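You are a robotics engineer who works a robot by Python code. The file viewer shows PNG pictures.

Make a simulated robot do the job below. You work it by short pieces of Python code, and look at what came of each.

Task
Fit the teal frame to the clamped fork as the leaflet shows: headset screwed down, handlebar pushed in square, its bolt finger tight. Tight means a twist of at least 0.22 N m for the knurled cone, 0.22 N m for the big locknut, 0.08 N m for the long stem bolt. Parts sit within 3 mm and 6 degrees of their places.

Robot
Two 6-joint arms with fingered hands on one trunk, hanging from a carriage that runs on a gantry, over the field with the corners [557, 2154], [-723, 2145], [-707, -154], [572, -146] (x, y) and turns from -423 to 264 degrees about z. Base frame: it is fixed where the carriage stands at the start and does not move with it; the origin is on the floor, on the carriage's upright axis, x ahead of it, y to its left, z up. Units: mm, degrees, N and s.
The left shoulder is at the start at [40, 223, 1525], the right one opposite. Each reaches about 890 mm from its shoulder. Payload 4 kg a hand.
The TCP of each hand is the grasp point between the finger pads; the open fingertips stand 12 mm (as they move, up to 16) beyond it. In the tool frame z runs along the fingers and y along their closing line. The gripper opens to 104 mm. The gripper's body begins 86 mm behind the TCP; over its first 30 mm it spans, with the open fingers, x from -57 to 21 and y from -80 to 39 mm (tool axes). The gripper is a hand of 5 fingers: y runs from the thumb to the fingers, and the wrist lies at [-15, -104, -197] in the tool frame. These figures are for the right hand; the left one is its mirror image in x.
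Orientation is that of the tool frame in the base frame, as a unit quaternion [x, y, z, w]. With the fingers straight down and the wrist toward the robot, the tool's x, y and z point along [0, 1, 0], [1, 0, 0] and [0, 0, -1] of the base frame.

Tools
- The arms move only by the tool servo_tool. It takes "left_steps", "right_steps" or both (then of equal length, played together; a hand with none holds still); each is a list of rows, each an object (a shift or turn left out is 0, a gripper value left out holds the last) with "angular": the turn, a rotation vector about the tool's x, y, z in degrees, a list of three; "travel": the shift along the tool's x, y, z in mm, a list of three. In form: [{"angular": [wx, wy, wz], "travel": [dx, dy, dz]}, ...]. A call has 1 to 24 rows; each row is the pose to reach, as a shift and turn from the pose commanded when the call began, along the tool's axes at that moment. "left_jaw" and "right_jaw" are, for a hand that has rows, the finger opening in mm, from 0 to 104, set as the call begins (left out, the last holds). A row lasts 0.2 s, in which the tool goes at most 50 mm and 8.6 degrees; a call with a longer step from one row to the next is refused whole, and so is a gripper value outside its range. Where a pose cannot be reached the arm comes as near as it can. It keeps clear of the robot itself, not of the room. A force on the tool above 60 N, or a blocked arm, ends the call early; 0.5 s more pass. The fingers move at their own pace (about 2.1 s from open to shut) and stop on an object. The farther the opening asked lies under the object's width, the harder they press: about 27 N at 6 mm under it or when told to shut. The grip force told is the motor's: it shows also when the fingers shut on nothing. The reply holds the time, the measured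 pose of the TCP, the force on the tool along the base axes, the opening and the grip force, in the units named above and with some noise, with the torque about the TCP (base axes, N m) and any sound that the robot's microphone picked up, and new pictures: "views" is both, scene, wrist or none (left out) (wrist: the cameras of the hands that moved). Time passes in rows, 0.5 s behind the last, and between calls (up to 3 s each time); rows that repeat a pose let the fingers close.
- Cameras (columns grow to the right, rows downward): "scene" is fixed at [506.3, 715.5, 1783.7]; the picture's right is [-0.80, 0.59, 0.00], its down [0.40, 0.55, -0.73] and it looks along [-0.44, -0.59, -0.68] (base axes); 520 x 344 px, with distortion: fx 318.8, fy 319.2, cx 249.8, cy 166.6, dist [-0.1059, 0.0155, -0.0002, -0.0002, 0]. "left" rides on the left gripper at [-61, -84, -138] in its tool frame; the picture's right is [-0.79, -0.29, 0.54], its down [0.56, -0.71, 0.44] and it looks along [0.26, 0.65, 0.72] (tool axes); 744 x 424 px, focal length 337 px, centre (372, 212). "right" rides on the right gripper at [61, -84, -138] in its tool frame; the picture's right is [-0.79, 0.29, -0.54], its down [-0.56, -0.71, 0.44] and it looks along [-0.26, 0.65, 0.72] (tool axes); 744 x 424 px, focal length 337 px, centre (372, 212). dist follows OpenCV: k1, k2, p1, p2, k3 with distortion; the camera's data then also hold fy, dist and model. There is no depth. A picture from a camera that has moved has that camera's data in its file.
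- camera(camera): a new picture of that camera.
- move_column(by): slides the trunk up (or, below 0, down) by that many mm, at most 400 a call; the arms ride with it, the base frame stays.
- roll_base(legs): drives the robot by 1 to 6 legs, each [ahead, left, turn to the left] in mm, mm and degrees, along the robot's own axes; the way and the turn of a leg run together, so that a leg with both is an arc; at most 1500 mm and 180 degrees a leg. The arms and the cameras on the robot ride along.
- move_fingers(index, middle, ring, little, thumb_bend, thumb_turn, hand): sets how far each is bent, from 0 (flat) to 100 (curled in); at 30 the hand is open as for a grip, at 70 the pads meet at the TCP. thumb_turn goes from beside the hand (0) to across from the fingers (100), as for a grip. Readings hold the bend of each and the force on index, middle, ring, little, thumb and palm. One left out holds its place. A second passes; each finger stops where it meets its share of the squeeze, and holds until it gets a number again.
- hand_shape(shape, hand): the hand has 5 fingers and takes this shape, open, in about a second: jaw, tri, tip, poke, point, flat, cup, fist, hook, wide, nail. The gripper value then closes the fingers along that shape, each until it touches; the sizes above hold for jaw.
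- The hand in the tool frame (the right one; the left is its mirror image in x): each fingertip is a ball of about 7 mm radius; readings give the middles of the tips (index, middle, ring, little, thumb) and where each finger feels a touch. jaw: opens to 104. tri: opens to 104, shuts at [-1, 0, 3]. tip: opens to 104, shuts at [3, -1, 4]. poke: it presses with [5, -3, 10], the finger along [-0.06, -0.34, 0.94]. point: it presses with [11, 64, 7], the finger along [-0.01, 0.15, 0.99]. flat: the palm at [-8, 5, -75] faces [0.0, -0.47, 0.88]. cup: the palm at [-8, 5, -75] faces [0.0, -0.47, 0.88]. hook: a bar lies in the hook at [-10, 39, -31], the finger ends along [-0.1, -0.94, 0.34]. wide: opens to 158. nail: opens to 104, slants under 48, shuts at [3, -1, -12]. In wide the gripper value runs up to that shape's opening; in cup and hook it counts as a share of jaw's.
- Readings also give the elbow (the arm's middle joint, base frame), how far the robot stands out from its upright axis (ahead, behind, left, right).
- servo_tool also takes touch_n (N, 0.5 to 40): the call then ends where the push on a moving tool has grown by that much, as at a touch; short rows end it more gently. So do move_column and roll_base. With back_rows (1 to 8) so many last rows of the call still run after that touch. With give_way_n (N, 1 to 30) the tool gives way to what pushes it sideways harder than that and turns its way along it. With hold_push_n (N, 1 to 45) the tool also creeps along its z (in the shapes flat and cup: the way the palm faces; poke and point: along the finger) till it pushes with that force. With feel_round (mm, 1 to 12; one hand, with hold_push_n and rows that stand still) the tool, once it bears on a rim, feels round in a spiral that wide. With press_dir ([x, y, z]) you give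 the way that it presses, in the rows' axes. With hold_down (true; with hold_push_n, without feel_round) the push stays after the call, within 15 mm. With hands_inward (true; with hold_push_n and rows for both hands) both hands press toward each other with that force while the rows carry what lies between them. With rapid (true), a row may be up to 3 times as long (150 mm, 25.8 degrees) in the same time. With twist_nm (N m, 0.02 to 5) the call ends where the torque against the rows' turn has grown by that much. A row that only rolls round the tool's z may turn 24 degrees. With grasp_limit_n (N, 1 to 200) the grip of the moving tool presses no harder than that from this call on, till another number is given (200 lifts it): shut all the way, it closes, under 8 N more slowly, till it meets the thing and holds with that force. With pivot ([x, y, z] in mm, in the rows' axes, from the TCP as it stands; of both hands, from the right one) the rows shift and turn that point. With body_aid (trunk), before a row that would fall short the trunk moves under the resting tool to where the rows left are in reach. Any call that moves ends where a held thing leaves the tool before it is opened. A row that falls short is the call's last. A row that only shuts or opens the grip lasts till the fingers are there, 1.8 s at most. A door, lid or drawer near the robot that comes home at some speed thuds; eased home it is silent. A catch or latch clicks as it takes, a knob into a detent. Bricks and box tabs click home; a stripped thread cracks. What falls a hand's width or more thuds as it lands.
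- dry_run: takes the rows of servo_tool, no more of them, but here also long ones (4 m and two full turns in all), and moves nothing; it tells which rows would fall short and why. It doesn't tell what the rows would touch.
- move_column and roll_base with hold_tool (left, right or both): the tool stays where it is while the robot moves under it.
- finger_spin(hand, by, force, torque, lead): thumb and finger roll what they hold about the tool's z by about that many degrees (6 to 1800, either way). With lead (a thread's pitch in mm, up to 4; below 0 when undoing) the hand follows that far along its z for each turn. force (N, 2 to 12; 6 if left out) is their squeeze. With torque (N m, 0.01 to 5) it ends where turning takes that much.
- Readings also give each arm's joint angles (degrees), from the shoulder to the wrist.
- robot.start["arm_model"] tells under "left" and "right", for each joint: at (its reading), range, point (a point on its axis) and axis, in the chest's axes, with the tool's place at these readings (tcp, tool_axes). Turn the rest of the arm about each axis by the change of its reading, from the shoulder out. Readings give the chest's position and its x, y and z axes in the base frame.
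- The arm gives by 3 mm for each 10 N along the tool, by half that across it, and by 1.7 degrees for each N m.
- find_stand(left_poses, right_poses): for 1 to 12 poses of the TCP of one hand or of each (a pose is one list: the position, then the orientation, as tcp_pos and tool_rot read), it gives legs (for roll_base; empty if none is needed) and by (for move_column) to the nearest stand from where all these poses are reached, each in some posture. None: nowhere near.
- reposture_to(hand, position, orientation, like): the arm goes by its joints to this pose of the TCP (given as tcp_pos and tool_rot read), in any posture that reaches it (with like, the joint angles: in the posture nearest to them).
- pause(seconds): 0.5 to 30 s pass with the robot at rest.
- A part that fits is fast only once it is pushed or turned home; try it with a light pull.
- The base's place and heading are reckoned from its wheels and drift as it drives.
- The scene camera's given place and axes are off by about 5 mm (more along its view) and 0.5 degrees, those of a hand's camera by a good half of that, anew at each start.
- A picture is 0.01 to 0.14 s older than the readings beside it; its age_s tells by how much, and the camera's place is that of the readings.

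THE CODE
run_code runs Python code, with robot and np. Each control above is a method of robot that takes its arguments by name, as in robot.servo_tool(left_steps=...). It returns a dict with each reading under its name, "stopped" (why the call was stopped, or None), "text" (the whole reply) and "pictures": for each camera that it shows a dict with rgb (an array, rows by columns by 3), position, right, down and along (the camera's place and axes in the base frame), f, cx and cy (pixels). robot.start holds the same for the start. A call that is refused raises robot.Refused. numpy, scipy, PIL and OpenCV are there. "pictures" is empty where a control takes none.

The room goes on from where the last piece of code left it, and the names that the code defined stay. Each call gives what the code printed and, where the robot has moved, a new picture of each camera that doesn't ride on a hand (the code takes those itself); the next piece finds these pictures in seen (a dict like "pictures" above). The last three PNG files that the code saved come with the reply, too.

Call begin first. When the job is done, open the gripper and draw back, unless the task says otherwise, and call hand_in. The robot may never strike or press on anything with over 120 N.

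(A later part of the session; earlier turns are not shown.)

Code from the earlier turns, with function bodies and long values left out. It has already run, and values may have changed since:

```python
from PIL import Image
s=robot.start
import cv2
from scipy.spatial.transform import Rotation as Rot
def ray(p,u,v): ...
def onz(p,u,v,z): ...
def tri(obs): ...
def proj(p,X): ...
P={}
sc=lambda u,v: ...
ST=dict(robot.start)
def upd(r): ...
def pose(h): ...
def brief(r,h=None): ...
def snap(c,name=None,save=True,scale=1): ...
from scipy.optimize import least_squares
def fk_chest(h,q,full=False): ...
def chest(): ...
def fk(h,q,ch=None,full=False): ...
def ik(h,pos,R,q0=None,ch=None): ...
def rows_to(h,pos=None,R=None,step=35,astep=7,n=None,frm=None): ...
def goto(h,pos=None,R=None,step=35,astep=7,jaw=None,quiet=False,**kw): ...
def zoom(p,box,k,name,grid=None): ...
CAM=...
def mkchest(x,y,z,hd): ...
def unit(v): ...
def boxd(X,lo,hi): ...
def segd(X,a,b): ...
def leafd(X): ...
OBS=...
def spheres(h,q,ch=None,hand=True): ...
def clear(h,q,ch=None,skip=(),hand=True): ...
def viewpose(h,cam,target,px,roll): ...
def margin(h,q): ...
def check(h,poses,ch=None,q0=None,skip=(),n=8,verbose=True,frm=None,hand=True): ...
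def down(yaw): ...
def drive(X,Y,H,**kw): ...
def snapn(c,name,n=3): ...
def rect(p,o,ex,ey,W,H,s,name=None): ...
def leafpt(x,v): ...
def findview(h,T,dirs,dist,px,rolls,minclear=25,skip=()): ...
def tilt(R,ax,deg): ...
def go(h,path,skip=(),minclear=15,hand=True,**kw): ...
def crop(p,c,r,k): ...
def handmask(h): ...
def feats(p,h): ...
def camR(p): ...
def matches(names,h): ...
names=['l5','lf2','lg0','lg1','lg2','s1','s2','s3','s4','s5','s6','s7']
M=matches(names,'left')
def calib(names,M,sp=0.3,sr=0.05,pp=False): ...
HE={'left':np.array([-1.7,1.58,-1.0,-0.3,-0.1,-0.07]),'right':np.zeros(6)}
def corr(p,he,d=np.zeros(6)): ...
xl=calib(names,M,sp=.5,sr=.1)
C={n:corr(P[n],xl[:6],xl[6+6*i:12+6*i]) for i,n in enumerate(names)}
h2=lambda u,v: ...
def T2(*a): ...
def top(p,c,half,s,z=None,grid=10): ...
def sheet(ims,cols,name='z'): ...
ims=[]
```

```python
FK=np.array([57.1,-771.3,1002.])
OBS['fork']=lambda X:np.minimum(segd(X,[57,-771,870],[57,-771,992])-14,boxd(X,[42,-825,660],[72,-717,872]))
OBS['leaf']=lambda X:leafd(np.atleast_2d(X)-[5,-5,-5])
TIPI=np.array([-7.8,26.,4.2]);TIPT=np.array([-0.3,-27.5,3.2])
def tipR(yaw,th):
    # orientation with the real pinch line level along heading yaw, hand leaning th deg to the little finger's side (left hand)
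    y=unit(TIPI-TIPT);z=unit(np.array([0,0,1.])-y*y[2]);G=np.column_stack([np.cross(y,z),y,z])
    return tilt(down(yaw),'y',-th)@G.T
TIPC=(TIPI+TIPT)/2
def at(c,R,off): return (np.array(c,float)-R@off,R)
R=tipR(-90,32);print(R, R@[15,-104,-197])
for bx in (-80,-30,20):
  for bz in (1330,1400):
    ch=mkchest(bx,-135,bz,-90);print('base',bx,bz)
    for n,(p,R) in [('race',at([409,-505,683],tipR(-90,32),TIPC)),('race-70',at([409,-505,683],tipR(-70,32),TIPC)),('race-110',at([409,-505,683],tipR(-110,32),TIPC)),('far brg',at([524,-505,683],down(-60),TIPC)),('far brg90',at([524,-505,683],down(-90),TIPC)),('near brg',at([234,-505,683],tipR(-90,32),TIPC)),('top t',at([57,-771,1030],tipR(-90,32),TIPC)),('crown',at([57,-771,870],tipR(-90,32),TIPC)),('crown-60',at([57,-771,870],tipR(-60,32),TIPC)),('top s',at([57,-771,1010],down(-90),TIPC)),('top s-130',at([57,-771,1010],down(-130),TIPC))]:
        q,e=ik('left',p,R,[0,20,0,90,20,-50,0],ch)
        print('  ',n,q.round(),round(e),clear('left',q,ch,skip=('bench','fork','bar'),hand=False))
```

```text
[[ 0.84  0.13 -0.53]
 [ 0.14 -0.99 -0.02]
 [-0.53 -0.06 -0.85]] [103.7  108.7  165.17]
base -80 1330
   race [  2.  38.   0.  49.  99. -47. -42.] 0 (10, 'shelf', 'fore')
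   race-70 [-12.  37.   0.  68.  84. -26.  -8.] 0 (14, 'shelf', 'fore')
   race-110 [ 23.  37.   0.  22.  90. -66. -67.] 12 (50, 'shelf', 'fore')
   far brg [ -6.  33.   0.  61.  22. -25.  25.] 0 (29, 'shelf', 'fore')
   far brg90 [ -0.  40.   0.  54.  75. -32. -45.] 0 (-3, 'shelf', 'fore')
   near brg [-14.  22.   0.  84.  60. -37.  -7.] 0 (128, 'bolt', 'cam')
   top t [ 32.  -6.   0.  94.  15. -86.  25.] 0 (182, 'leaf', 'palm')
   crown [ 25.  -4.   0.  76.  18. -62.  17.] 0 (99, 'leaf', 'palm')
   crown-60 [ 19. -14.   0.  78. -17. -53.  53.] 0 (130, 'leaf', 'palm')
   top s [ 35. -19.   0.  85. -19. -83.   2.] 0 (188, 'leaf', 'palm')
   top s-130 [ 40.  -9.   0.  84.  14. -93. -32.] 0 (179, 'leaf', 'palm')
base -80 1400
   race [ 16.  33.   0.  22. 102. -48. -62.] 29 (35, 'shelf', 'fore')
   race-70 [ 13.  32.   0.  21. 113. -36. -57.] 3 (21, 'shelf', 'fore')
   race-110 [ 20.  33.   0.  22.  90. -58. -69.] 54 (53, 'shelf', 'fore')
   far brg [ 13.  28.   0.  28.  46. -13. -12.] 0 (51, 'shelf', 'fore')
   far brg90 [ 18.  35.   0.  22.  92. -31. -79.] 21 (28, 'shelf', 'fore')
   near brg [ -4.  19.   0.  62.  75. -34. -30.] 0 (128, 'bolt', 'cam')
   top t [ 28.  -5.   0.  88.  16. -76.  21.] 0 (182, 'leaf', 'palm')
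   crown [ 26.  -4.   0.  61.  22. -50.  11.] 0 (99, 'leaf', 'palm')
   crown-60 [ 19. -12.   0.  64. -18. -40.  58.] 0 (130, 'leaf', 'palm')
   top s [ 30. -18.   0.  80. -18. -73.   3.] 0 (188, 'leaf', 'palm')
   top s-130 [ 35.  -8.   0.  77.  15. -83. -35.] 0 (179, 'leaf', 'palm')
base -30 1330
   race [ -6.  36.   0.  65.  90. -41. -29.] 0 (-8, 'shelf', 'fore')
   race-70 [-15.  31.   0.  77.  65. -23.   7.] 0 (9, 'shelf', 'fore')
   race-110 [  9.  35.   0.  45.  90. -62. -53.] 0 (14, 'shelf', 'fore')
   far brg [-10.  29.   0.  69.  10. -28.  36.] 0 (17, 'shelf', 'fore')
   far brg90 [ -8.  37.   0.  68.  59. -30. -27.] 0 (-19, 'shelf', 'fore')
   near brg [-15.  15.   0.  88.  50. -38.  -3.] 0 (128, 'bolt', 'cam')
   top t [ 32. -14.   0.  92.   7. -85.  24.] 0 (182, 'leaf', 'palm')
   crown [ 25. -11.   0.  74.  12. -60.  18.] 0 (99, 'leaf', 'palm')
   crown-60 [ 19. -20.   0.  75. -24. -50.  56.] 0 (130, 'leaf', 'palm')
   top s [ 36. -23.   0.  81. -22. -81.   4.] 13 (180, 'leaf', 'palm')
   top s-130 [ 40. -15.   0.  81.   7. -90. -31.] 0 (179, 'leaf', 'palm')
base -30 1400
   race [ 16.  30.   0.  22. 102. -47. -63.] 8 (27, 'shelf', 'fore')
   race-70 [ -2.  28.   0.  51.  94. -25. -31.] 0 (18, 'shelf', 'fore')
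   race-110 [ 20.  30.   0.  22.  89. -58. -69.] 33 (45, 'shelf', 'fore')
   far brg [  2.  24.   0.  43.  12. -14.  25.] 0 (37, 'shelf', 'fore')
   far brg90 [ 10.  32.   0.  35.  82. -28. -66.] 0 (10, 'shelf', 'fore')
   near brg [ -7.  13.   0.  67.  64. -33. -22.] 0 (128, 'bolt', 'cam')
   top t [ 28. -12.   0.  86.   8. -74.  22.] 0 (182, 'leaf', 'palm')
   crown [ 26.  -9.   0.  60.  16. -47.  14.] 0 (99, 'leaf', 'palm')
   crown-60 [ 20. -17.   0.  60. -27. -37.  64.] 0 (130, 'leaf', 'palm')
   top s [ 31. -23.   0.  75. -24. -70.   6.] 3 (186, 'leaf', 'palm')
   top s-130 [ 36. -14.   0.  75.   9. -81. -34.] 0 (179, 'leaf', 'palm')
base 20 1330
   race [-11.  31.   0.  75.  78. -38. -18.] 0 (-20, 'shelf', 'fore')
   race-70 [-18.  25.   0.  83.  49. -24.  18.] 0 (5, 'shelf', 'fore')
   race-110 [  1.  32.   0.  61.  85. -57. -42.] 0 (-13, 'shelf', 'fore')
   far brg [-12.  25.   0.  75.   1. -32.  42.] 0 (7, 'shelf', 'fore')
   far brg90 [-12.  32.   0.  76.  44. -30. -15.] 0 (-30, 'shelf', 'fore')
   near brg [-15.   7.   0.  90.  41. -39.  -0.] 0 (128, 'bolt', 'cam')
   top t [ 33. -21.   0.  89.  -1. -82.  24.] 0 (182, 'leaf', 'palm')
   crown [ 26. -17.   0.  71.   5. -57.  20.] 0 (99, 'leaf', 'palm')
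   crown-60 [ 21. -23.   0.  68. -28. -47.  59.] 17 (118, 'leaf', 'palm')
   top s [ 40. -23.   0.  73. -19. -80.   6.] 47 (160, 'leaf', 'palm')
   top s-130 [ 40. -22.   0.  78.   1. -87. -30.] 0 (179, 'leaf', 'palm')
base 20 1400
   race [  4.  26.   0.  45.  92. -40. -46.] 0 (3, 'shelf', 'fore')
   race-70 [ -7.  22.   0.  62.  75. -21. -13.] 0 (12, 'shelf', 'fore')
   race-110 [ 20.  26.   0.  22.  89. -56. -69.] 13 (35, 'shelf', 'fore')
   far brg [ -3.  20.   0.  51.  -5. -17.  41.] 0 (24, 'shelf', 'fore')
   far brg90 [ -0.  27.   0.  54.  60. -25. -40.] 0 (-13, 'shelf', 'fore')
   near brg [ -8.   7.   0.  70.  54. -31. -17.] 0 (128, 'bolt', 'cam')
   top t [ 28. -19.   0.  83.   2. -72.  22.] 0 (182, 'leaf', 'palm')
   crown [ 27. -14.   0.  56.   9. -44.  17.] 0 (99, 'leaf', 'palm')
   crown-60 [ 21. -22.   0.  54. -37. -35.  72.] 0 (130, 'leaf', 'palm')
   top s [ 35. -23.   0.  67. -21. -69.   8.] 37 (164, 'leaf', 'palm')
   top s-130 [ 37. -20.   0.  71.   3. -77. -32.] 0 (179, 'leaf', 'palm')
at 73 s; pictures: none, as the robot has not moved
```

```python
r=upd(robot.hand_shape(shape='tip',hand='left'))
r=upd(robot.servo_tool(left_steps=[{}]*3,left_jaw=56))
go('left',[([300,-520,900],down(-90))])
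r=upd(robot.move_column(by=-70));print(r['chest position'])
OBS['parts']=lambda X:boxd(X,[90,-540,660],[555,-475,694])
def trial(h,T,dirs,dist,pxs,rolls,skip=()):
    for d in dirs:
      for px in pxs:
        for roll in rolls:
            p,R=viewpose(h,np.array(T,float)+dist*unit(d),T,px,roll)
            q,e=ik(h,p,R)
            if e<1 and margin(h,q)>4:
                c=clear(h,q,skip=skip)
                if c[0]>0: print(d,px,roll,p.round(),q.round(),c)
trial('left',[380,-506,682],[[0,.9,.42],[-.4,.8,.42],[-.6,.65,.45]],210,[(560,330),(640,300),(520,380)],[-40,-20,0,20,40])
```

```text
check left err 0.0 margin 20 dq 9 clear (141, 'shelf', 'upper') q [-19.  25.   0. 115.  16. -58.  12.]
t 77.2 stopped: None
  left [299.8, -521.3, 895.8] [1.0, 0.0, 0.0, 0.0] F [0.5, 0.7, -0.4] T [-0.02, -0.01, 0.01] gap 53.9 gf 0.0 ff [0.0, 0.0, 0.0, 0.0, 0.1, 0.1] J [-18.6, 24.4, 0.0, 114.3, 16.4, -57.2, 11.2]
[-72.4, -132.2, 1330.5]
[0, 0.9, 0.42] (560, 330) -40 [ 461. -457.  713.] [-9. 21.  0. 34. 18. 57. 47.] (7, 'shelf', 'wrist')
[0, 0.9, 0.42] (560, 330) 40 [ 387. -488.  779.] [-24.  29.   0.  65.  -9.  50.  -6.] (8, 'shelf', 'fore')
[0, 0.9, 0.42] (640, 300) -40 [ 447. -408.  641.] [-20.  20.   0.  58.  64.  24.  42.] (20, 'shelf', 'palm')
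[0, 0.9, 0.42] (640, 300) -20 [ 470. -419.  666.] [-18.  21.   0.  52.  48.  34.  40.] (9, 'bench', 'fing')
[0, 0.9, 0.42] (640, 300) 0 [ 482. -434.  697.] [-17.  22.   0.  51.  39.  42.  31.] (8, 'shelf', 'palm')
[0, 0.9, 0.42] (640, 300) 20 [ 482. -449.  730.] [-18.  24.   0.  53.  31.  48.  20.] (4, 'shelf', 'wrist')
[0, 0.9, 0.42] (640, 300) 40 [ 469. -463.  760.] [-21.  26.   0.  57.  24.  51.   8.] (4, 'shelf', 'wrist')
[0, 0.9, 0.42] (520, 380) 0 [ 358. -487.  768.] [-22.  29.   0.  61. -22.  54.   2.] (4, 'shelf', 'fore')
[0, 0.9, 0.42] (520, 380) 20 [ 336. -482.  758.] [-24.  30.   0.  67. -34.  47.  -7.] (27, 'shelf', 'fore')
[0, 0.9, 0.42] (520, 380) 40 [ 318. -474.  741.] [-26.  29.   0.  71. -48.  40. -13.] (25, 'parts', 'fing')
[-0.4, 0.8, 0.42] (560, 330) -40 [ 430. -426.  713.] [-23.  15.   0.  70.  67.  49.  -0.] (35, 'bench', 'thumb')
[-0.4, 0.8, 0.42] (560, 330) -20 [ 429. -440.  738.] [-25.  17.   0.  75.  59.  47. -13.] (38, 'bench', 'thumb')
[-0.4, 0.8, 0.42] (560, 330) 0 [ 419. -456.  758.] [-28.  19.   0.  80.  53.  42. -27.] (44, 'parts', 'thumb')
[-0.4, 0.8, 0.42] (560, 330) 20 [ 401. -472.  773.] [-30.  20.   0.  86.  47.  35. -42.] (44, 'parts', 'thumb')
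[-0.4, 0.8, 0.42] (560, 330) 40 [ 378. -487.  779.] [-30.  20.   0.  91.  42.  25. -57.] (49, 'parts', 'thumb')
[-0.4, 0.8, 0.42] (640, 300) -40 [ 396. -388.  641.] [-22.  13.   0.  73. 108.  45.   5.] (45, 'bench', 'thumb')
[-0.4, 0.8, 0.42] (640, 300) -20 [ 422. -388.  666.] [-24.  14.   0.  74.  97.  48.  -4.] (40, 'shelf', 'fing')
[-0.4, 0.8, 0.42] (640, 300) 0 [ 439. -396.  697.] [-25.  16.   0.  76.  86.  50. -14.] (39, 'shelf', 'fing')
[-0.4, 0.8, 0.42] (640, 300) 20 [ 446. -409.  730.] [-27.  17.   0.  80.  77.  51. -26.] (57, 'shelf', 'fing')
[-0.4, 0.8, 0.42] (640, 300) 40 [ 441. -428.  760.] [ -27.   25.    0.   60. -122.  -56.  166.] (63, 'bench', 'thumb')
[-0.4, 0.8, 0.42] (520, 380) -40 [ 397. -476.  766.] [-25.  18.   0.  75.  34.  43. -13.] (29, 'parts', 'thumb')
[-0.4, 0.8, 0.42] (520, 380) -20 [ 375. -489.  771.] [-27.  19.   0.  80.  25.  34. -23.] (31, 'parts', 'thumb')
[-0.4, 0.8, 0.42] (520, 380) 0 [ 352. -499.  768.] [-28.  19.   0.  84.  13.  24. -31.] (35, 'parts', 'thumb')
[-0.4, 0.8, 0.42] (520, 380) 20 [ 330. -505.  758.] [-27.  17.   0.  85.  -9.  15. -29.] (29, 'bar', 'fing')
[-0.4, 0.8, 0.42] (520, 380) 40 [ 310. -505.  741.] [-27.  17.   0.  98.  42. -10. -98.] (6, 'bar', 'fing')
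[-0.6, 0.65, 0.45] (560, 330) 0 [ 405. -449.  759.] [ -26.   19.    0.   66. -116.  -53.  154.] (47, 'parts', 'thumb')
[-0.6, 0.65, 0.45] (560, 330) 20 [ 393. -470.  774.] [ -27.   22.    0.   72. -119.  -45.  136.] (48, 'parts', 'thumb')
[-0.6, 0.65, 0.45] (560, 330) 40 [ 375. -491.  780.] [ -27.   23.    0.   77. -121.  -35.  118.] (51, 'parts', 'thumb')
[-0.6, 0.65, 0.45] (640, 300) -40 [ 362. -387.  644.] [-19.   7.   0.  75. 116.  61.  -1.] (30, 'bench', 'thumb')
[-0.6, 0.65, 0.45] (640, 300) 20 [ 417. -396.  732.] [ -24.   12.    0.   60. -101.  -63.  164.] (60, 'shelf', 'fing')
[-0.6, 0.65, 0.45] (640, 300) 40 [ 418. -416.  762.] [ -26.   15.    0.   66. -107.  -61.  147.] (70, 'bench', 'thumb')
[-0.6, 0.65, 0.45] (520, 380) -40 [ 389. -474.  767.] [ -24.   22.    0.   65. -127.  -51.  162.] (29, 'parts', 'thumb')
[-0.6, 0.65, 0.45] (520, 380) -20 [ 373. -493.  772.] [ -26.   25.    0.   72. -130.  -40.  146.] (31, 'parts', 'thumb')
[-0.6, 0.65, 0.45] (520, 380) 0 [ 353. -509.  769.] [ -26.   26.    0.   77. -132.  -27.  129.] (35, 'parts', 'thumb')
[-0.6, 0.65, 0.45] (520, 380) 20 [ 333. -520.  759.] [ -24.   25.    0.   80. -130.  -14.  108.] (25, 'bar', 'fing')
at 79 s; pictures: scene
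```

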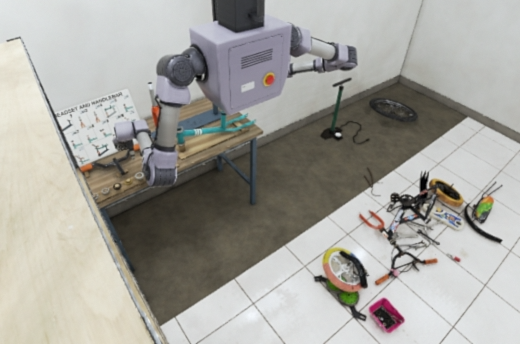

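```python
def campic(h,p,R):
    c=CAM[h];A=c['A']@R.T
    return dict(position=np.array(p)+R@c['p'],right=A[0],down=A[1],along=A[2],f=336.9,cx=371.5,cy=211.5)
for pos in ([380,-390,660],[400,-400,690],[360,-390,690]):
  for yaw in (-90,-70,-50):
    for t in (0,-10):
        R=tilt(down(yaw),'x',t);q,e=ik('left',pos,R)
        print(pos,yaw,t,q.round(),round(e),clear('left',q),proj(campic('left',pos,R),[[409,-505,683],[351,-505,683],[292,-505,683]]).round().tolist())
```

```text
[380, -390, 660] -90 0 [-30.  27.   0.  87.  32. -20.  -5.] 0 (-12, 'bench', 'fing') [[277.0, 154.0], [340.0, 100.0], [415.0, 38.0]]
[380, -390, 660] -90 -10 [-32.  27.   0.  85.  47.  -7. -20.] 0 (-7, 'bench', 'fing') [[297.0, 167.0], [357.0, 118.0], [428.0, 62.0]]
[380, -390, 660] -70 0 [-29.  21.   0.  83.  -6. -21.  41.] 0 (-7, 'bench', 'fing') [[320.0, 114.0], [396.0, 74.0], [497.0, 19.0]]
[380, -390, 660] -70 -10 [ -31.   30.    0.   69. -108.   -6.  151.] 0 (-3, 'bench', 'fing') [[338.0, 131.0], [408.0, 92.0], [501.0, 39.0]]
[380, -390, 660] -50 0 [-28.  18.   0.  81. -25. -31.  71.] 0 (4, 'bench', 'fing') [[372.0, 83.0], [461.0, 60.0], [599.0, 24.0]]
[380, -390, 660] -50 -10 [-29.  18.   0.  74. -61. -24. 106.] 0 (6, 'bench', 'fing') [[386.0, 102.0], [466.0, 75.0], [594.0, 33.0]]
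[400, -400, 690] -90 0 [-32.  33.   0.  91.  32. -22.   0.] 0 (-6, 'parts', 'fing') [[329.0, 169.0], [393.0, 118.0], [468.0, 60.0]]
[400, -400, 690] -90 -10 [-34.  32.   0.  89.  39.  -8.  -8.] 0 (0, 'parts', 'fing') [[344.0, 184.0], [407.0, 137.0], [479.0, 82.0]]
[400, -400, 690] -70 0 [-31.  27.   0.  88.  -1. -24.  41.] 0 (-1, 'parts', 'fing') [[369.0, 140.0], [449.0, 104.0], [554.0, 57.0]]
[400, -400, 690] -70 -10 [-33.  31.   0.  74. -80.  -7. 124.] 0 (3, 'parts', 'fing') [[384.0, 157.0], [459.0, 121.0], [560.0, 73.0]]
[400, -400, 690] -50 0 [-29.  22.   0.  88. -18. -35.  68.] 0 (9, 'parts', 'fing') [[417.0, 122.0], [513.0, 108.0], [659.0, 85.0]]
[400, -400, 690] -50 -10 [-31.  21.   0.  81. -48. -27.  95.] 0 (12, 'parts', 'fing') [[429.0, 139.0], [519.0, 120.0], [661.0, 90.0]]
[360, -390, 690] -90 0 [-34.  28.   0.  95.  23. -24.   5.] 0 (4, 'parts', 'fing') [[287.0, 191.0], [344.0, 146.0], [411.0, 93.0]]
[360, -390, 690] -90 -10 [-36.  26.   0.  91.  23.  -8.   2.] 0 (9, 'parts', 'fing') [[305.0, 205.0], [361.0, 163.0], [425.0, 114.0]]
[360, -390, 690] -70 0 [-33.  21.   0.  92.  -7. -27.  42.] 0 (9, 'parts', 'fing') [[325.0, 151.0], [392.0, 120.0], [477.0, 79.0]]
[360, -390, 690] -70 -10 [-35.  24.   0.  80. -66. -10. 103.] 0 (12, 'parts', 'fing') [[343.0, 168.0], [405.0, 138.0], [486.0, 98.0]]
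[360, -390, 690] -50 0 [-31.  17.   0.  91. -24. -37.  68.] 0 (15, 'bench', 'fing') [[372.0, 119.0], [447.0, 105.0], [555.0, 86.0]]
[360, -390, 690] -50 -10 [-33.  15.   0.  84. -52. -29.  94.] 0 (21, 'parts', 'fing') [[388.0, 138.0], [457.0, 122.0], [560.0, 98.0]]
at 79 s; pictures: none, as the robot has not moved
```

```python
go('left',[([395,-392,790],down(-60))],step=25,astep=5)
go('left',[([395,-390,690],down(-60))],minclear=5,touch_n=4)
robot.pause(seconds=.5)
snapn('left','s8');zoom(P['s8'],(300,30,640,220),4,'s8',20)
```

```text
check left err 0.0 margin 22 dq 15 clear (72, 'bar', 'fing') q [-44.  38.   0. 111.  -9. -42.  68.]
t 80.4 stopped: None
  left [396.8, -390.2, 791.0] [0.966, 0.26, -0.003, -0.001] F [-0.7, -0.3, -0.2] T [0.0, -0.01, 0.01] gap 53.9 gf 0.2 ff [0.0, 0.0, 0.1, 0.1, 0.0, 0.0] J [-44.2, 38.7, 0.0, 110.8, -8.6, -41.6, 69.0]
check left err 0.0 margin 28 dq 12 clear (11, 'bench', 'fing') q [-32.  24.   0.  89. -13. -29.  58.]
t 84.8 stopped: None
  left [390.1, -391.9, 687.3] [0.966, 0.259, 0.001, 0.002] F [-0.4, -0.9, -0.5] T [0.0, 0.0, 0.0] gap 53.9 gf 0.0 ff [0.0, 0.0, 0.0, 0.0, 0.1, 0.0] J [-31.5, 23.0, 0.0, 88.0, -14.5, -28.4, 58.1]
at 85 s; pictures: scene, s8.png
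```

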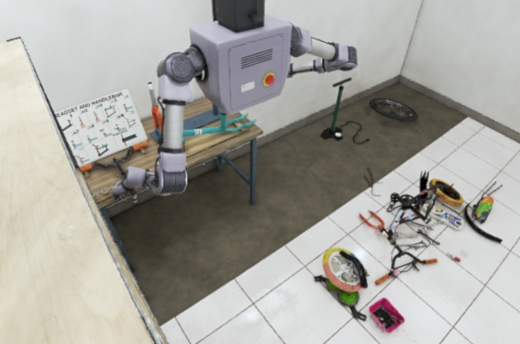

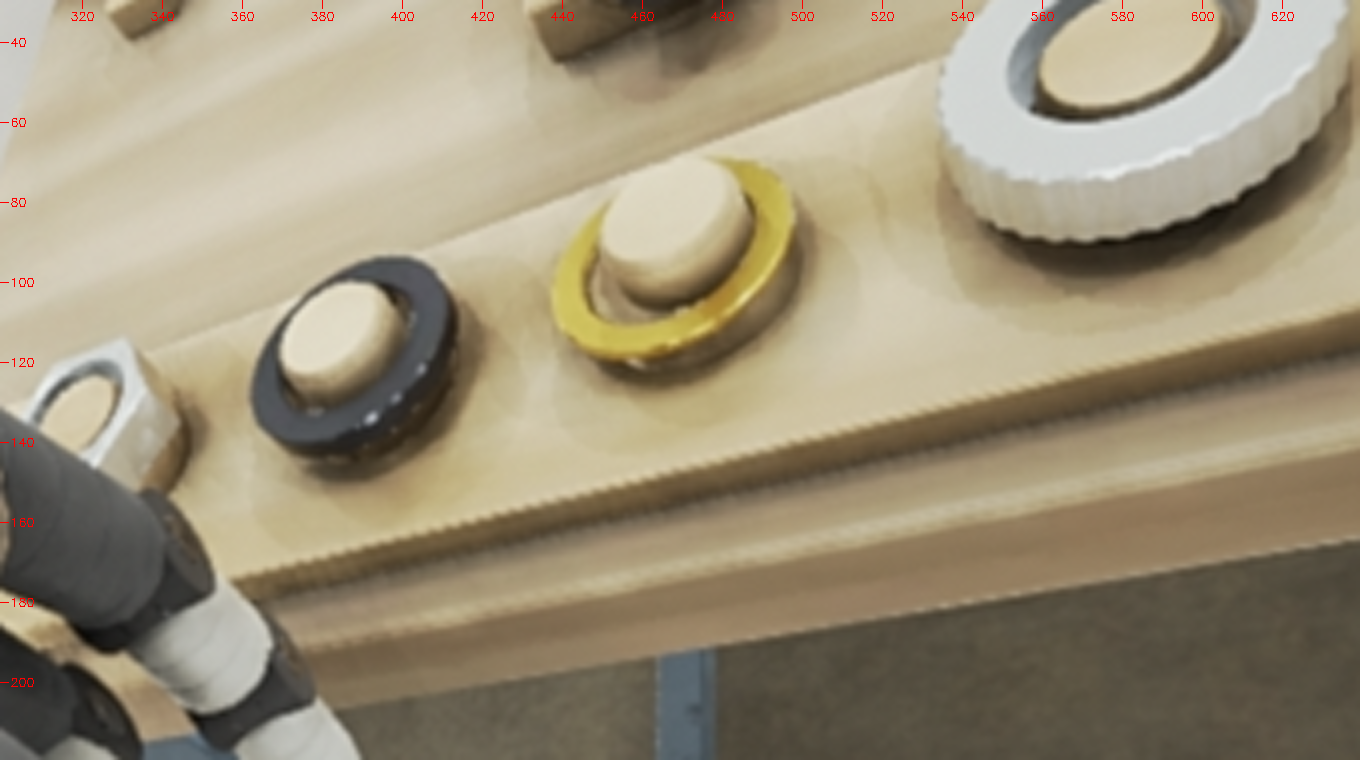

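```python
from scipy.ndimage import map_coordinates,gaussian_filter
def circ(c,r,ang,n=(0,0,1)):
    n=unit(n);a=unit(np.array([1,0,0.])-n*n[0]);b=np.cross(n,a);t=np.radians(ang)
    return np.array(c,float)+r*(np.cos(t)[:,None]*a+np.sin(t)[:,None]*b)
def edges(p,uv,nrm,w=3,pol=0):
    key='_f'
    if key not in p: p[key]=gaussian_filter(p['rgb'].astype(float),(.6,.6,0))
    s=np.arange(-w,w+.01,.25);pts=uv[:,None,:]+s[None,:,None]*nrm[:,None,:]
    def smp(q): return np.stack([map_coordinates(p[key][...,k],[q[...,1],q[...,0]],order=1,mode='nearest') for k in range(3)],-1)
    d=smp(pts+.6*nrm[:,None,:])-smp(pts-.6*nrm[:,None,:])
    g=np.linalg.norm(d,axis=-1)
    if pol: g=g*(np.sign(d.sum(-1))==pol)
    g=g*np.exp(-.5*(s/(w*1.0))**2)
    i=g.argmax(1);m=g.max(1);ok=(i>0)&(i<len(s)-1)&(m>8)&(uv[:,0]>2)&(uv[:,0]<741)&(uv[:,1]>2)&(uv[:,1]<421)
    return uv+s[i][:,None]*nrm,ok
def fitc(items,x0,model,w=(3,2,1.5),prior=None):
    # items: (picture, circle index, angles, polarity); model(x)-> list of (centre,radius,normal)
    x=np.array(x0,float)
    for ww in w:
        obs=[]
        cs=model(x)
        for p,ci,ang,pol in items:
            c,r,n=cs[ci];ang=np.array(ang,float)
            uv=proj(p,circ(c,r,ang,n));t=proj(p,circ(c,r,ang+.5,n))-uv;t/=np.linalg.norm(t,axis=1)[:,None]
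            nr=np.c_[t[:,1],-t[:,0]];nr*=np.sign(np.sum(nr*(uv-proj(p,c)),1))[:,None]
            e,ok=edges(p,uv,nr,ww,pol);obs.append((p,ci,ang[ok],e[ok],nr[ok]))
        def res(x):
            cs=model(x);o=[np.sum((proj(p,circ(cs[ci][0],cs[ci][1],a,cs[ci][2]))-e)*nr,1) for p,ci,a,e,nr in obs if len(a)]
            if prior is not None: o.append((x-np.array(x0))/np.array(prior)*.5)
            return np.concatenate(o)
        s=least_squares(res,x,loss='cauchy',f_scale=.5);x=s.x
    return x,float(np.median(np.abs(s.fun)))
def over(p,cs,half=45,k=6,ctr=None,pts=None):
    c0=proj(p,cs[0][0])[0] if ctr is None else np.array(ctr);x,y=int(c0[0]),int(c0[1])
    im=crop(p,(x,y),half,k).copy()
    cols=[(255,0,0),(0,255,0),(0,128,255),(255,0,255),(255,255,0),(0,255,255)]
    for j,(c,r,n) in enumerate(cs):
        for u in proj(p,circ(c,r,np.arange(0,360,8.),n)):
            cv2.circle(im,(int((u[0]-x+half+.5)*k),int((u[1]-y+half+.5)*k)),1,cols[j%6],-1)
    if pts is not None:
        for u in proj(p,pts): cv2.drawMarker(im,(int((u[0]-x+half+.5)*k),int((u[1]-y+half+.5)*k)),(255,0,0),cv2.MARKER_CROSS,10,1)
    return im
UP=(0,0,1);ALL=np.arange(0,360,6.)
C['s8']=corr(P['s8'],HE['left'])
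print(tri([(C['s8'],383,111),(C['s1'],*h2(1213,715)),(C['s2'],*h2(892,631))]))
print(tri([(C['s8'],467,83),(C['s1'],*h2(1383,637)),(C['s2'],*h2(1044,595))]))
# single-view fits with the peg tops as anchors
for v,c in (('s8',[408.8,-505,688]),):
    p=C[v];o=onz(p,383,111,688);print(o)
    ims=[]
    for dz in (3,5):
        ims.append(over(p,[(o,9.5,UP),(o-[0,0,dz],20,UP),(o-[0,0,dz],13.4,UP),(o-[0,0,dz+4],20,UP),(o-[0,0,18],17,UP)],45,8))
    o=onz(p,467,83,688);print(o)
    for dz in (7,9):
        ims.append(over(p,[(o,9.5,UP),(o-[-2,0,dz],18.7,UP),(o-[-2,0,dz],13.4,UP),(o-[-2,0,dz+2],18.7,UP),(o-[0,0,18],17,UP)],45,8))
sheet(ims,2)
```

```text
(array([ 408.65, -505.35,  686.99]), [0.8, 0.1, 0.7])
(array([ 350.73, -505.38,  686.45]), [0.8, 0.3, 1.1])
[ 407.02 -504.35  688.  ]
[ 349.27 -503.5   688.  ]
at 85 s; pictures: z.png
```

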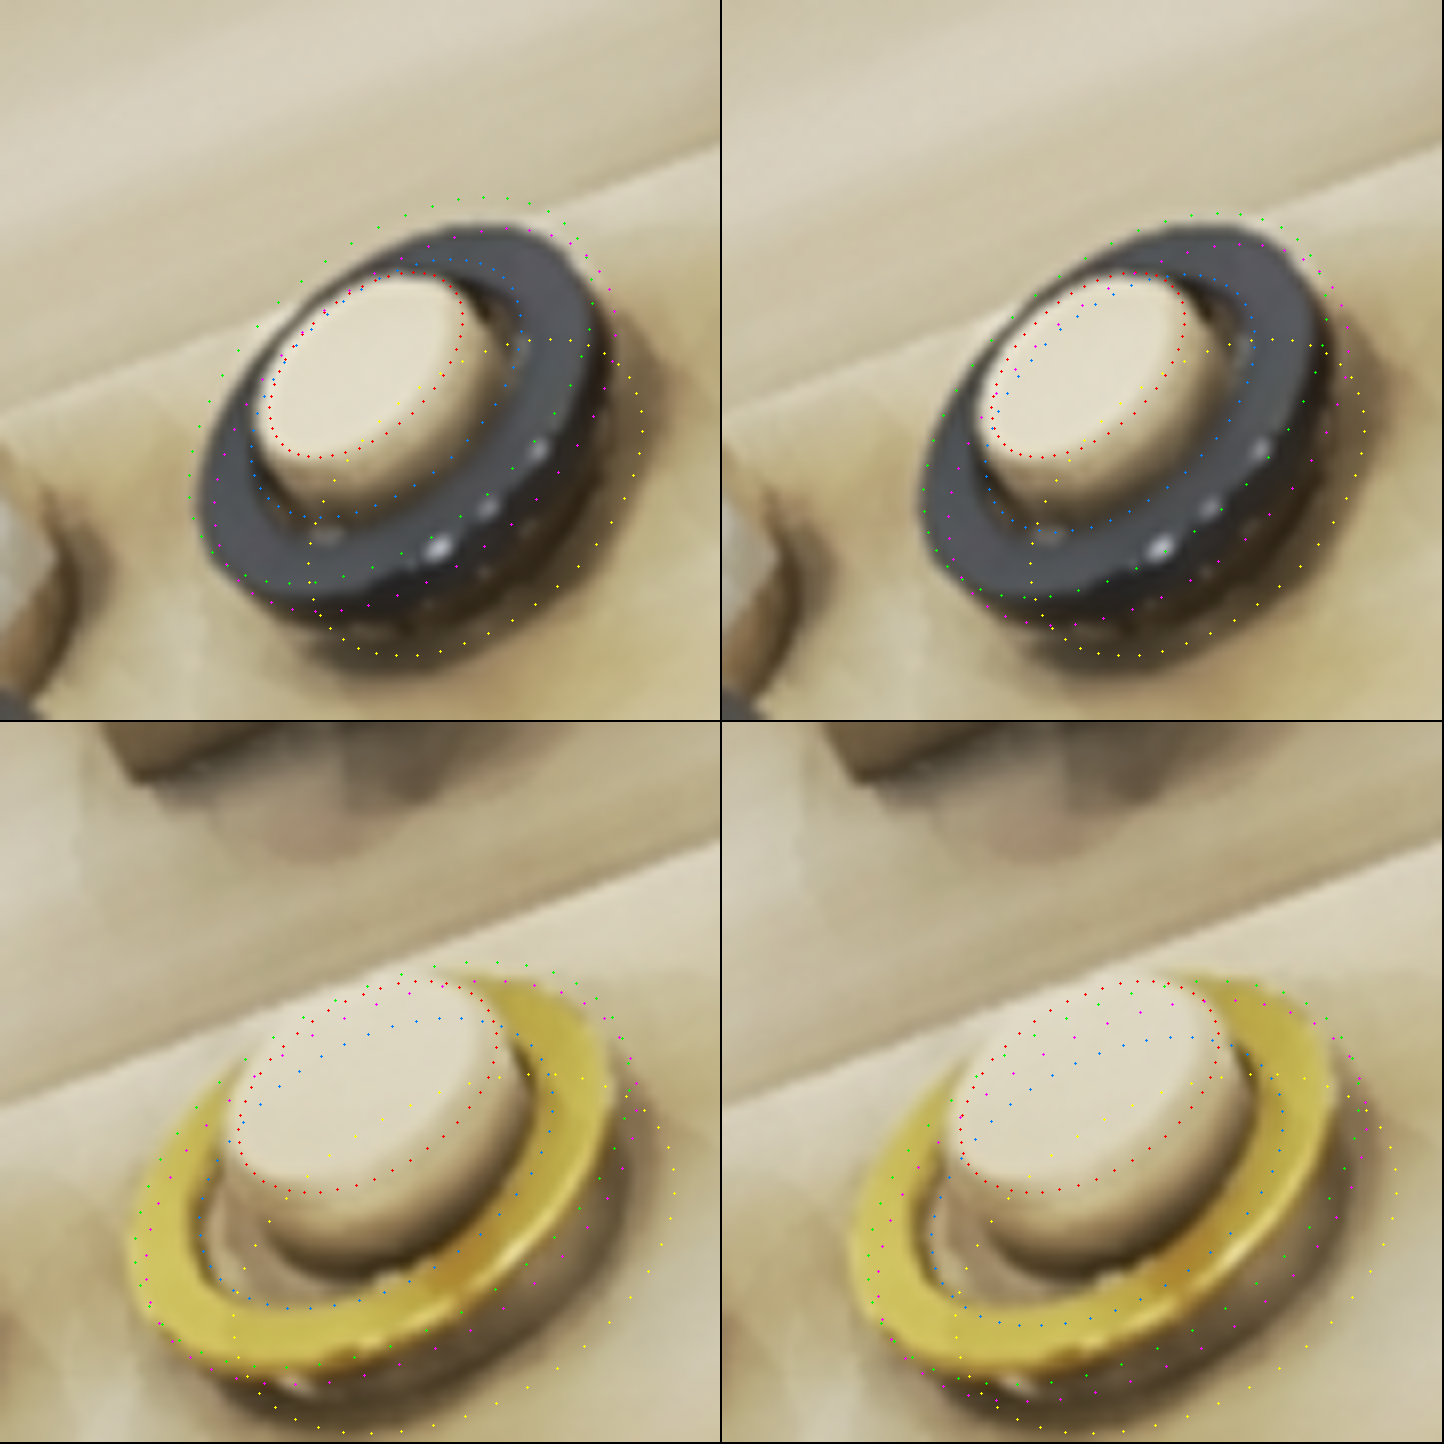

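```python
def fine(h,pos,R,tol=.5,atol=.3,n=5,**kw):
    for i in range(n):
        p0,R0=pose(h);e=np.linalg.norm(p0-pos);a=np.degrees(np.linalg.norm(Rot.from_matrix(R0.T@R).as_rotvec()))
        if e<tol and a<atol: break
        rows=rows_to(h,pos,R,10,3);r=upd(robot.servo_tool(**{h+'_steps':rows+rows[-1:]},**kw))
        if r['stopped']: brief(r,h);break
    p0,R0=pose(h);print('fine',i,'err',p0-pos,np.degrees(Rot.from_matrix(R0@R.T).as_rotvec()))
def tips(h):
    p,R=pose(h);return p+np.array(ST[h+'_fingertips'])@R.T
def shot(h,name,n=3,wait=True):
    if wait: upd(robot.pause(seconds=.5))
    C[name]=corr(snapn(h,name,n),HE[h]);C[name]['tool']=pose(h);C[name]['tips']=tips(h);return C[name]
RACE=np.array([408.8,-505.2,679.8])
Rr=tipR(-80,32)
go('left',[([390,-392,770],down(-60))],minclear=5)
p,R=at(RACE+[0,0,35],Rr,TIPC)
go('left',[([380,-480,790],tipR(-75,16)),(p+[0,0,30],R)],minclear=5,step=20,astep=4,skip=('parts','bar'))
fine('left',p,R)
s=shot('left','a1');print(s['tips'][[0,4]],ST['left_joint angles'],clear('left',ST['left_joint angles'],skip=('parts','bar','bench')))
sheet([over(s,[(RACE+[0,0,2.2],20,UP),(RACE+[0,0,2.2],13.4,UP),(RACE+[0,0,7.5],9.5,UP)],110,5,ctr=(420,300),pts=s['tips'][[0,4]])],1)
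```

```text
check left err 0.0 margin 25 dq 10 clear (30, 'parts', 'fing') q [-41.  33.   0. 107.  -9. -40.  64.]
t 86.4 stopped: None
  left [390.7, -389.0, 771.9] [0.967, 0.255, -0.001, -0.001] F [0.0, 0.3, -1.3] T [-0.01, 0.03, 0.01] gap 53.9 gf 0.1 ff [0.0, 0.0, 0.0, 0.1, 0.0, 0.1] J [-41.5, 33.9, 0.0, 107.6, -9.2, -40.0, 64.0]
check left err 0.0 margin 29 dq 35 clear (-5, 'shelf', 'fore') q [-16.  45.   0.  80.  85. -31.  -5.]
Traceback (most recent call last):
  File "code30", line 18, in <module>
    go('left',[([380,-480,790],tipR(-75,16)),(p+[0,0,30],R)],minclear=5,step=20,astep=4,skip=('parts','bar'))
    ~~^^^^^^^^^^^^^^^^^^^^^^^^^^^^^^^^^^^^^^^^^^^^^^^^^^^^^^^^^^^^^^^^^^^^^^^^^^^^^^^^^^^^^^^^^^^^^^^^^^^^^^^
  File "code16", line 6, in go
    if e>1.5 or w[0]<minclear: raise RuntimeError('path not ok')
                               ^^^^^^^^^^^^^^^^^^^^^^^^^^^^^^^^^
RuntimeError: path not ok
at 86 s; pictures: scene
```

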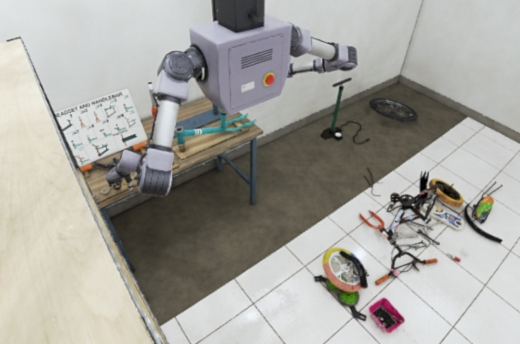

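```python
out=[]
for bx in (-72,-110,-150,-190):
 for hd in (-105,-90,-75):
  for bz in (1250,1290,1330):
    ch=mkchest(bx,-137,bz,hd)
    for yaw in (-70,-85,-100):
        R=tipR(yaw,30);cl=[];ok=True
        q=[0,30,0,60,80,-40,-20]
        for dz in (0,50):
            q,e=ik('left',*at(RACE+[0,0,dz],R,TIPC),q,ch)
            if e>1 or q[3]<38: ok=False;break
            cl.append(clear('left',q,ch,skip=('bench','parts','bar'))[0])
        if ok: out.append((min(cl),bx,hd,bz,yaw,q.round().tolist()))
out.sort(reverse=True)
for o in out[:12]: print(o)
for o in [o for o in out if o[1]==-72 and o[2]==-90][:5]: print(o)
```

```text
(25, -110, -75, 1330, -70, [6.0, 28.0, 0.0, 68.0, 62.0, -43.0, -5.0])
(25, -150, -75, 1290, -70, [7.0, 33.0, 0.0, 70.0, 66.0, -47.0, -3.0])
(25, -150, -75, 1250, -70, [4.0, 37.0, 0.0, 79.0, 64.0, -49.0, 6.0])
(25, -150, -105, 1330, -70, [-36.0, 58.0, 0.0, 59.0, 162.0, -22.0, -55.0])
(25, -190, -75, 1250, -70, [10.0, 39.0, 0.0, 69.0, 70.0, -50.0, -3.0])
(25, -190, -90, 1290, -70, [-14.0, 54.0, 0.0, 67.0, 102.0, -30.0, -12.0])
(24, -72, -75, 1330, -70, [2.0, 24.0, 0.0, 76.0, 54.0, -43.0, 2.0])
(24, -110, -75, 1290, -70, [2.0, 31.0, 0.0, 78.0, 58.0, -46.0, 5.0])
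(23, -150, -90, 1330, -70, [-13.0, 47.0, 0.0, 68.0, 93.0, -28.0, -10.0])
(22, -150, -105, 1250, -100, [-39.0, 71.0, 0.0, 57.0, 160.0, -47.0, -63.0])
(21, -72, -75, 1290, -70, [-1.0, 27.0, 0.0, 85.0, 51.0, -46.0, 10.0])
(21, -110, -75, 1250, -70, [-0.0, 34.0, 0.0, 87.0, 57.0, -48.0, 12.0])
(13, -72, -90, 1330, -70, [-20.0, 40.0, 0.0, 84.0, 63.0, -23.0, 18.0])
(8, -72, -90, 1290, -70, [-26.0, 45.0, 0.0, 92.0, 55.0, -22.0, 32.0])
(4, -72, -90, 1250, -70, [-32.0, 52.0, 0.0, 99.0, 47.0, -20.0, 47.0])
(0, -72, -90, 1330, -100, [-4.0, 43.0, 0.0, 65.0, 95.0, -51.0, -35.0])
(-5, -72, -90, 1330, -85, [-14.0, 44.0, 0.0, 76.0, 88.0, -35.0, -15.0])
at 86 s; pictures: none, as the robot has not moved
```

```python
OBS['shelf']=lambda X:boxd(X,[525,-290,0],[1000,800,1520])
Rr=tipR(-70,30)
p,R=at(RACE+[0,0,35],Rr,TIPC)
go('left',[([385,-470,770],tipR(-65,15)),(p+[0,0,15],R)],minclear=10,step=15,astep=3,skip=('parts','bar'))
fine('left',p,R)
s=shot('left','a1');print(s['tips'][[0,4]],ST['left_joint angles'],clear('left',ST['left_joint angles'],skip=('parts','bar','bench')))
sheet([over(s,[(RACE+[0,0,2.2],20,UP),(RACE+[0,0,2.2],13.4,UP),(RACE+[0,0,7.5],9.5,UP)],110,5,ctr=(420,300),pts=s['tips'][[0,4]])],1)
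```

```text
check left err 0.0 margin 30 dq 33 clear (25, 'bench', 'fing') q [-19.  39.   0.  83.  63. -24.  17.]
t 89.8 stopped: None
  left [414.0, -498.1, 732.2] [0.936, 0.236, -0.258, 0.036] F [-0.8, -0.8, -0.7] T [-0.06, -0.01, -0.02] gap 53.9 gf 0.0 ff [0.0, 0.1, 0.0, 0.0, 0.0, 0.0] J [-19.7, 39.6, 0.0, 83.5, 63.3, -23.9, 16.8]
fine 4 err [-0.23 -0.85  0.65] [ 0.04 -0.02  0.15]
[[ 420.87 -538.94  716.15]
 [ 395.62 -472.85  715.  ]] [-16.4, 37.4, 0.0, 79.2, 65.8, -24.7, 11.3] (29, 'shelf', 'fore')
at 93 s; pictures: scene, z.png
```

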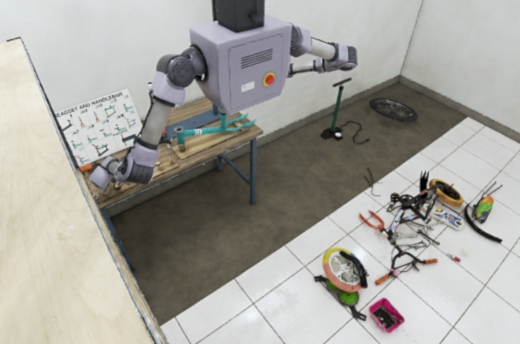

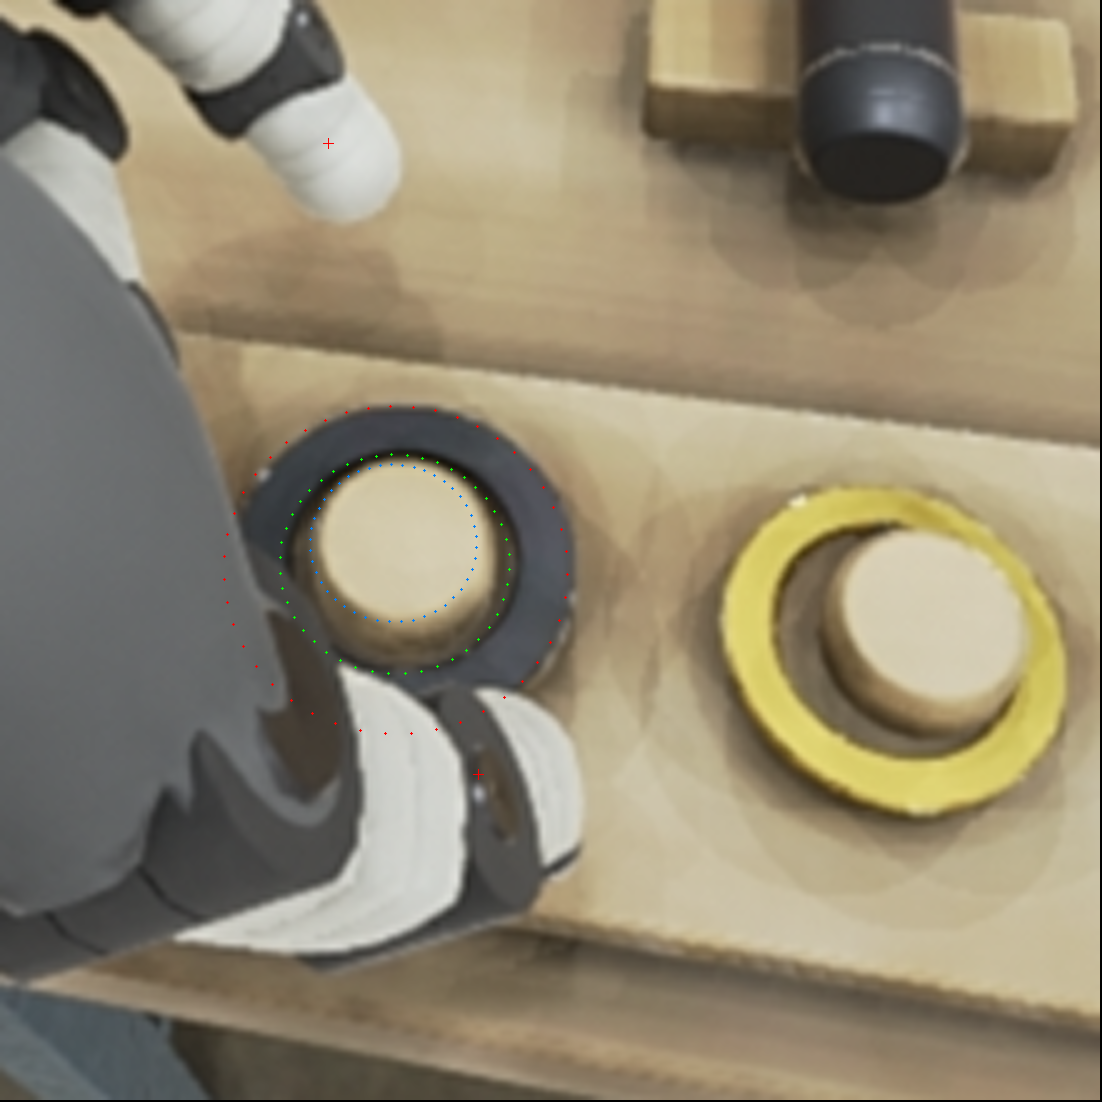

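```python
def rel(h,d,n=1,hold=0,**kw):
    p0,R0=pose(h);rows=rows_to(h,p0+np.array(d,float),R0,n=n);rows+=rows[-1:]*hold
    r=upd(robot.servo_tool(**{h+'_steps':rows},**kw));brief(r,h)
    extra=[l for l in r['text'].split('\n') if not any(l.startswith(s) for s in ('clock','left_','right_','trunk','robot x','stands','chest','left joints','right joints'))]
    if extra: print('   >>',extra)
    return r
x,e=fitc([(s,0,np.arange(120,340,5.),0),(s,1,ALL,0)],[*(RACE+[0,0,2.2])],lambda x:[(x[:3],20,UP),(x[:3],13.4,UP)],prior=[5,5,.3]);print(x,e)
RACE[:2]=x[:2]
r=rel('left',[0,0,-25],5,touch_n=2.5)
p,R=at(RACE+[0,0,9],Rr,TIPC);fine('left',p,R,touch_n=2.5)
r=rel('left',[0,0,-16],16,touch_n=2)
print(tips('left')[[0,4]],[k for k in r.keys()])
s=shot('left','a2')
sheet([over(s,[(RACE+[0,0,2.2],20,UP),(RACE+[0,0,2.2],13.4,UP),(RACE+[0,0,7.5],9.5,UP)],110,5,ctr=(420,300),pts=s['tips'][[0,4]])],1)
```

```text
[ 407.75 -503.9   684.69] 0.39204434984423236
t 94.6 stopped: None
  left [414.0, -504.3, 688.9] [0.936, 0.237, -0.258, 0.036] F [-0.1, -0.1, 0.0] T [0.02, -0.05, -0.02] gap 53.9 gf 0.0 ff [0.0, 0.0, 0.1, 0.0, 0.0, 0.0] J [-12.7, 35.1, 0.0, 72.3, 72.1, -24.8, 1.3]
fine 4 err [-0.68  1.56  0.95] [-0.23 -0.37 -0.27]
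t 100.9 stopped: stopped in row 11 (left hand): the force on the tool changed by as much as was asked; the commanded pose now lies on the row's line, as far along as the tool got
  left [412.9, -502.1, 681.2] [0.938, 0.233, -0.254, 0.038] F [-0.7, 0.7, 0.8] T [0.06, -0.07, 0.0] gap 53.9 gf 0.1 ff [0.0, 0.0, 0.3, 0.5, 0.1, 0.1] J [-11.6, 34.3, 0.0, 70.0, 74.4, -24.5, -2.8]
   >> ["stopped in row 11 (left hand): the force on the tool changed by as much as was asked; the commanded pose now lies on the row's line, as far along as the tool got"]
[[ 420.03 -536.69  680.96]
 [ 395.26 -470.43  679.34]] ['stopped', 'text', 'clock', 'left_tcp_pos', 'left_tool_rot', 'left_ft_force', 'left_wrist_torque', 'left_finger_gap', 'left_gripper_force', 'left_shape', 'left_bend', 'left_finger forces', 'left_fingertips', 'left_touch', 'left_joint angles', 'left_elbow', 'right_tcp_pos', 'right_tool_rot', 'right_ft_force', 'right_wrist_torque', 'right_finger_gap', 'right_gripper_force', 'right_shape', 'right_bend', 'right_finger forces', 'right_fingertips', 'right_joint angles', 'right_elbow', "left joints allow a turn about the tool's z of", 'trunk travel left (down, up)', 'robot x, y, heading', 'stands out', 'chest position', 'chest axes', 'stopped in row 11 (left hand)', 'pictures']
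at 101 s; pictures: scene, z.png
```

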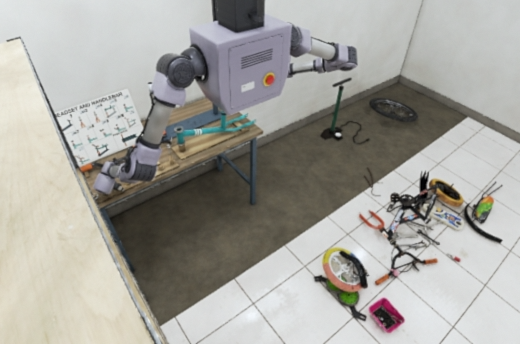

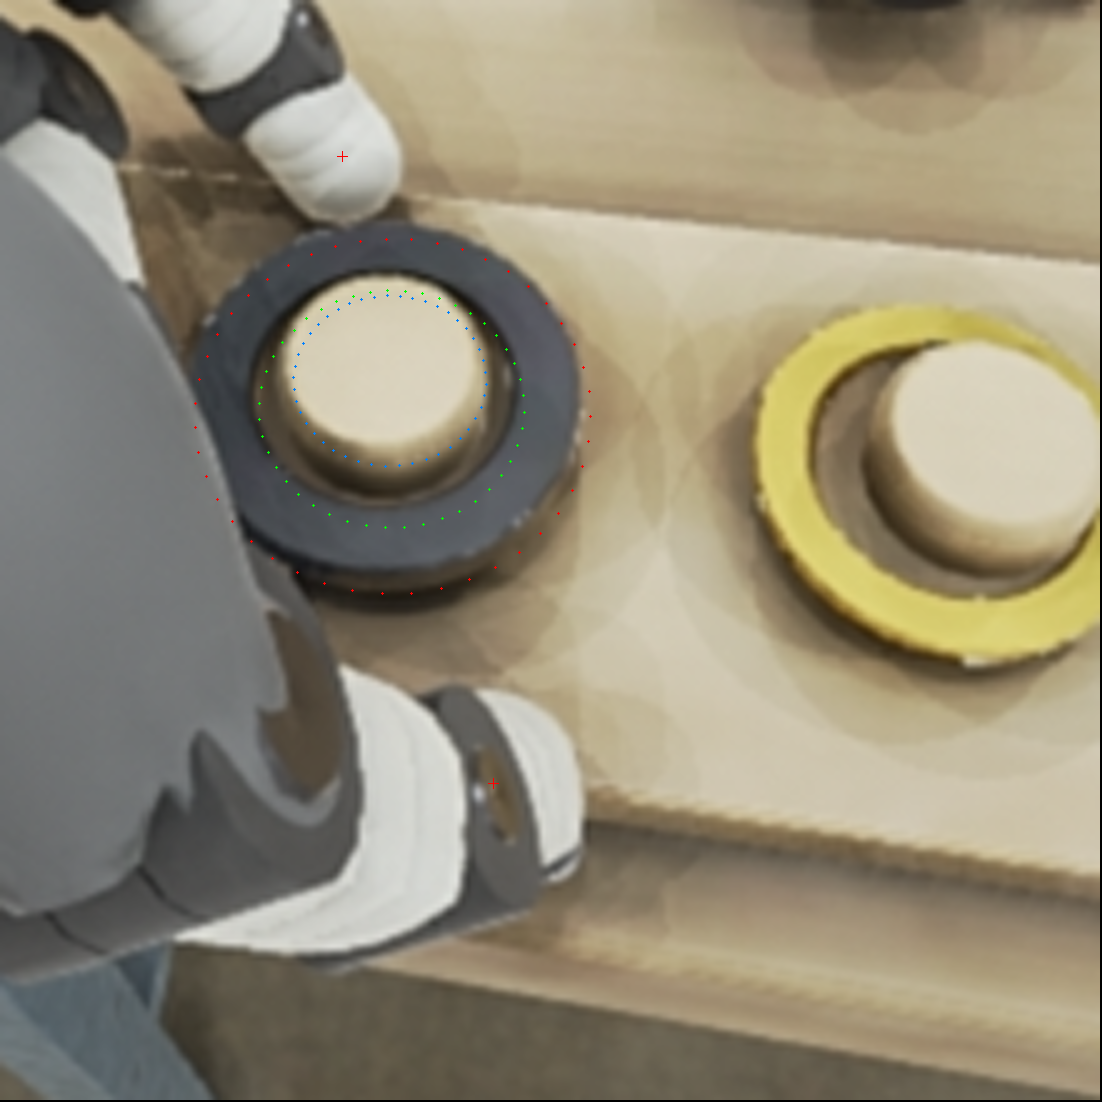

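```python
print(r['left_touch']);r=upd(robot.pause(seconds=1));print(r['text'])
sheet([s['rgb']],1)
```

```text
[None, None, None, [49.3, 17.5, -37.9], None]
clock: 102.4
left_tcp_pos: [411.3, -501.4, 679.6]
left_tool_rot: [0.938, 0.233, -0.254, 0.037]
left_ft_force: [-0.3, -0.9, -0.4]
left_mean force: [-0.28, -0.13, 0.18]
left_wrist_torque: [-0.02, 0.01, 0.01]
left_finger_gap: 53.9
left_gripper_force: 0.0
left_shape: tip
left_bend: [49.0, 93.0, 95.0, 96.0, 50.0, 100.0]
left_finger forces: [0.0, 0.1, 0.3, 0.0, 0.1, 0.0]
left_fingertips: [[-8.9, 34.0, 3.5], [9.5, -3.8, -47.0], [26.4, -7.1, -55.2], [42.7, -9.9, -62.1], [0.7, -36.1, 3.7]]
left_joint angles: [-11.8, 34.3, 0.0, 70.1, 74.5, -24.5, -2.8]
left_elbow: [346.3, -142.5, 1046.9]
right_tcp_pos: [-481.9, -496.9, 917.4]
right_tool_rot: [1.0, 0.004, 0.0, 0.0]
right_ft_force: [-0.6, 0.0, -0.4]
right_mean force: [-0.39, 0.11, 0.07]
right_wrist_torque: [0.0, -0.01, -0.01]
right_finger_gap: 103.9
right_gripper_force: 0.0
right_shape: jaw
right_bend: [30.0, 30.0, 30.0, 30.0, 30.0, 98.0]
right_finger forces: [0.1, 0.0, 0.0, 0.0, 0.1, 0.1]
right_fingertips: [[10.5, 58.1, 2.5], [-9.4, 59.2, 3.5], [-31.4, 59.3, 0.3], [-54.3, 55.3, -17.9], [0.1, -59.3, 3.1]]
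right_joint angles: [-39.8, 65.6, 0.0, 127.3, 17.3, -44.2, 52.4]
right_elbow: [-610.2, -110.9, 1198.2]
trunk travel left (down, up): [-504.0, 296.0]
robot x, y, heading: [-77.8, -132.5, -89.8]
stands out: [438.0, 104.0, 590.0, 617.0]
chest position: [-72.5, -132.3, 1330.5]
chest axes: [[0.0053, -1.0, 0.0], [1.0, 0.0053, 0.0], [0.0, 0.0, 1.0]]
at 102 s; pictures: scene, z.png
```

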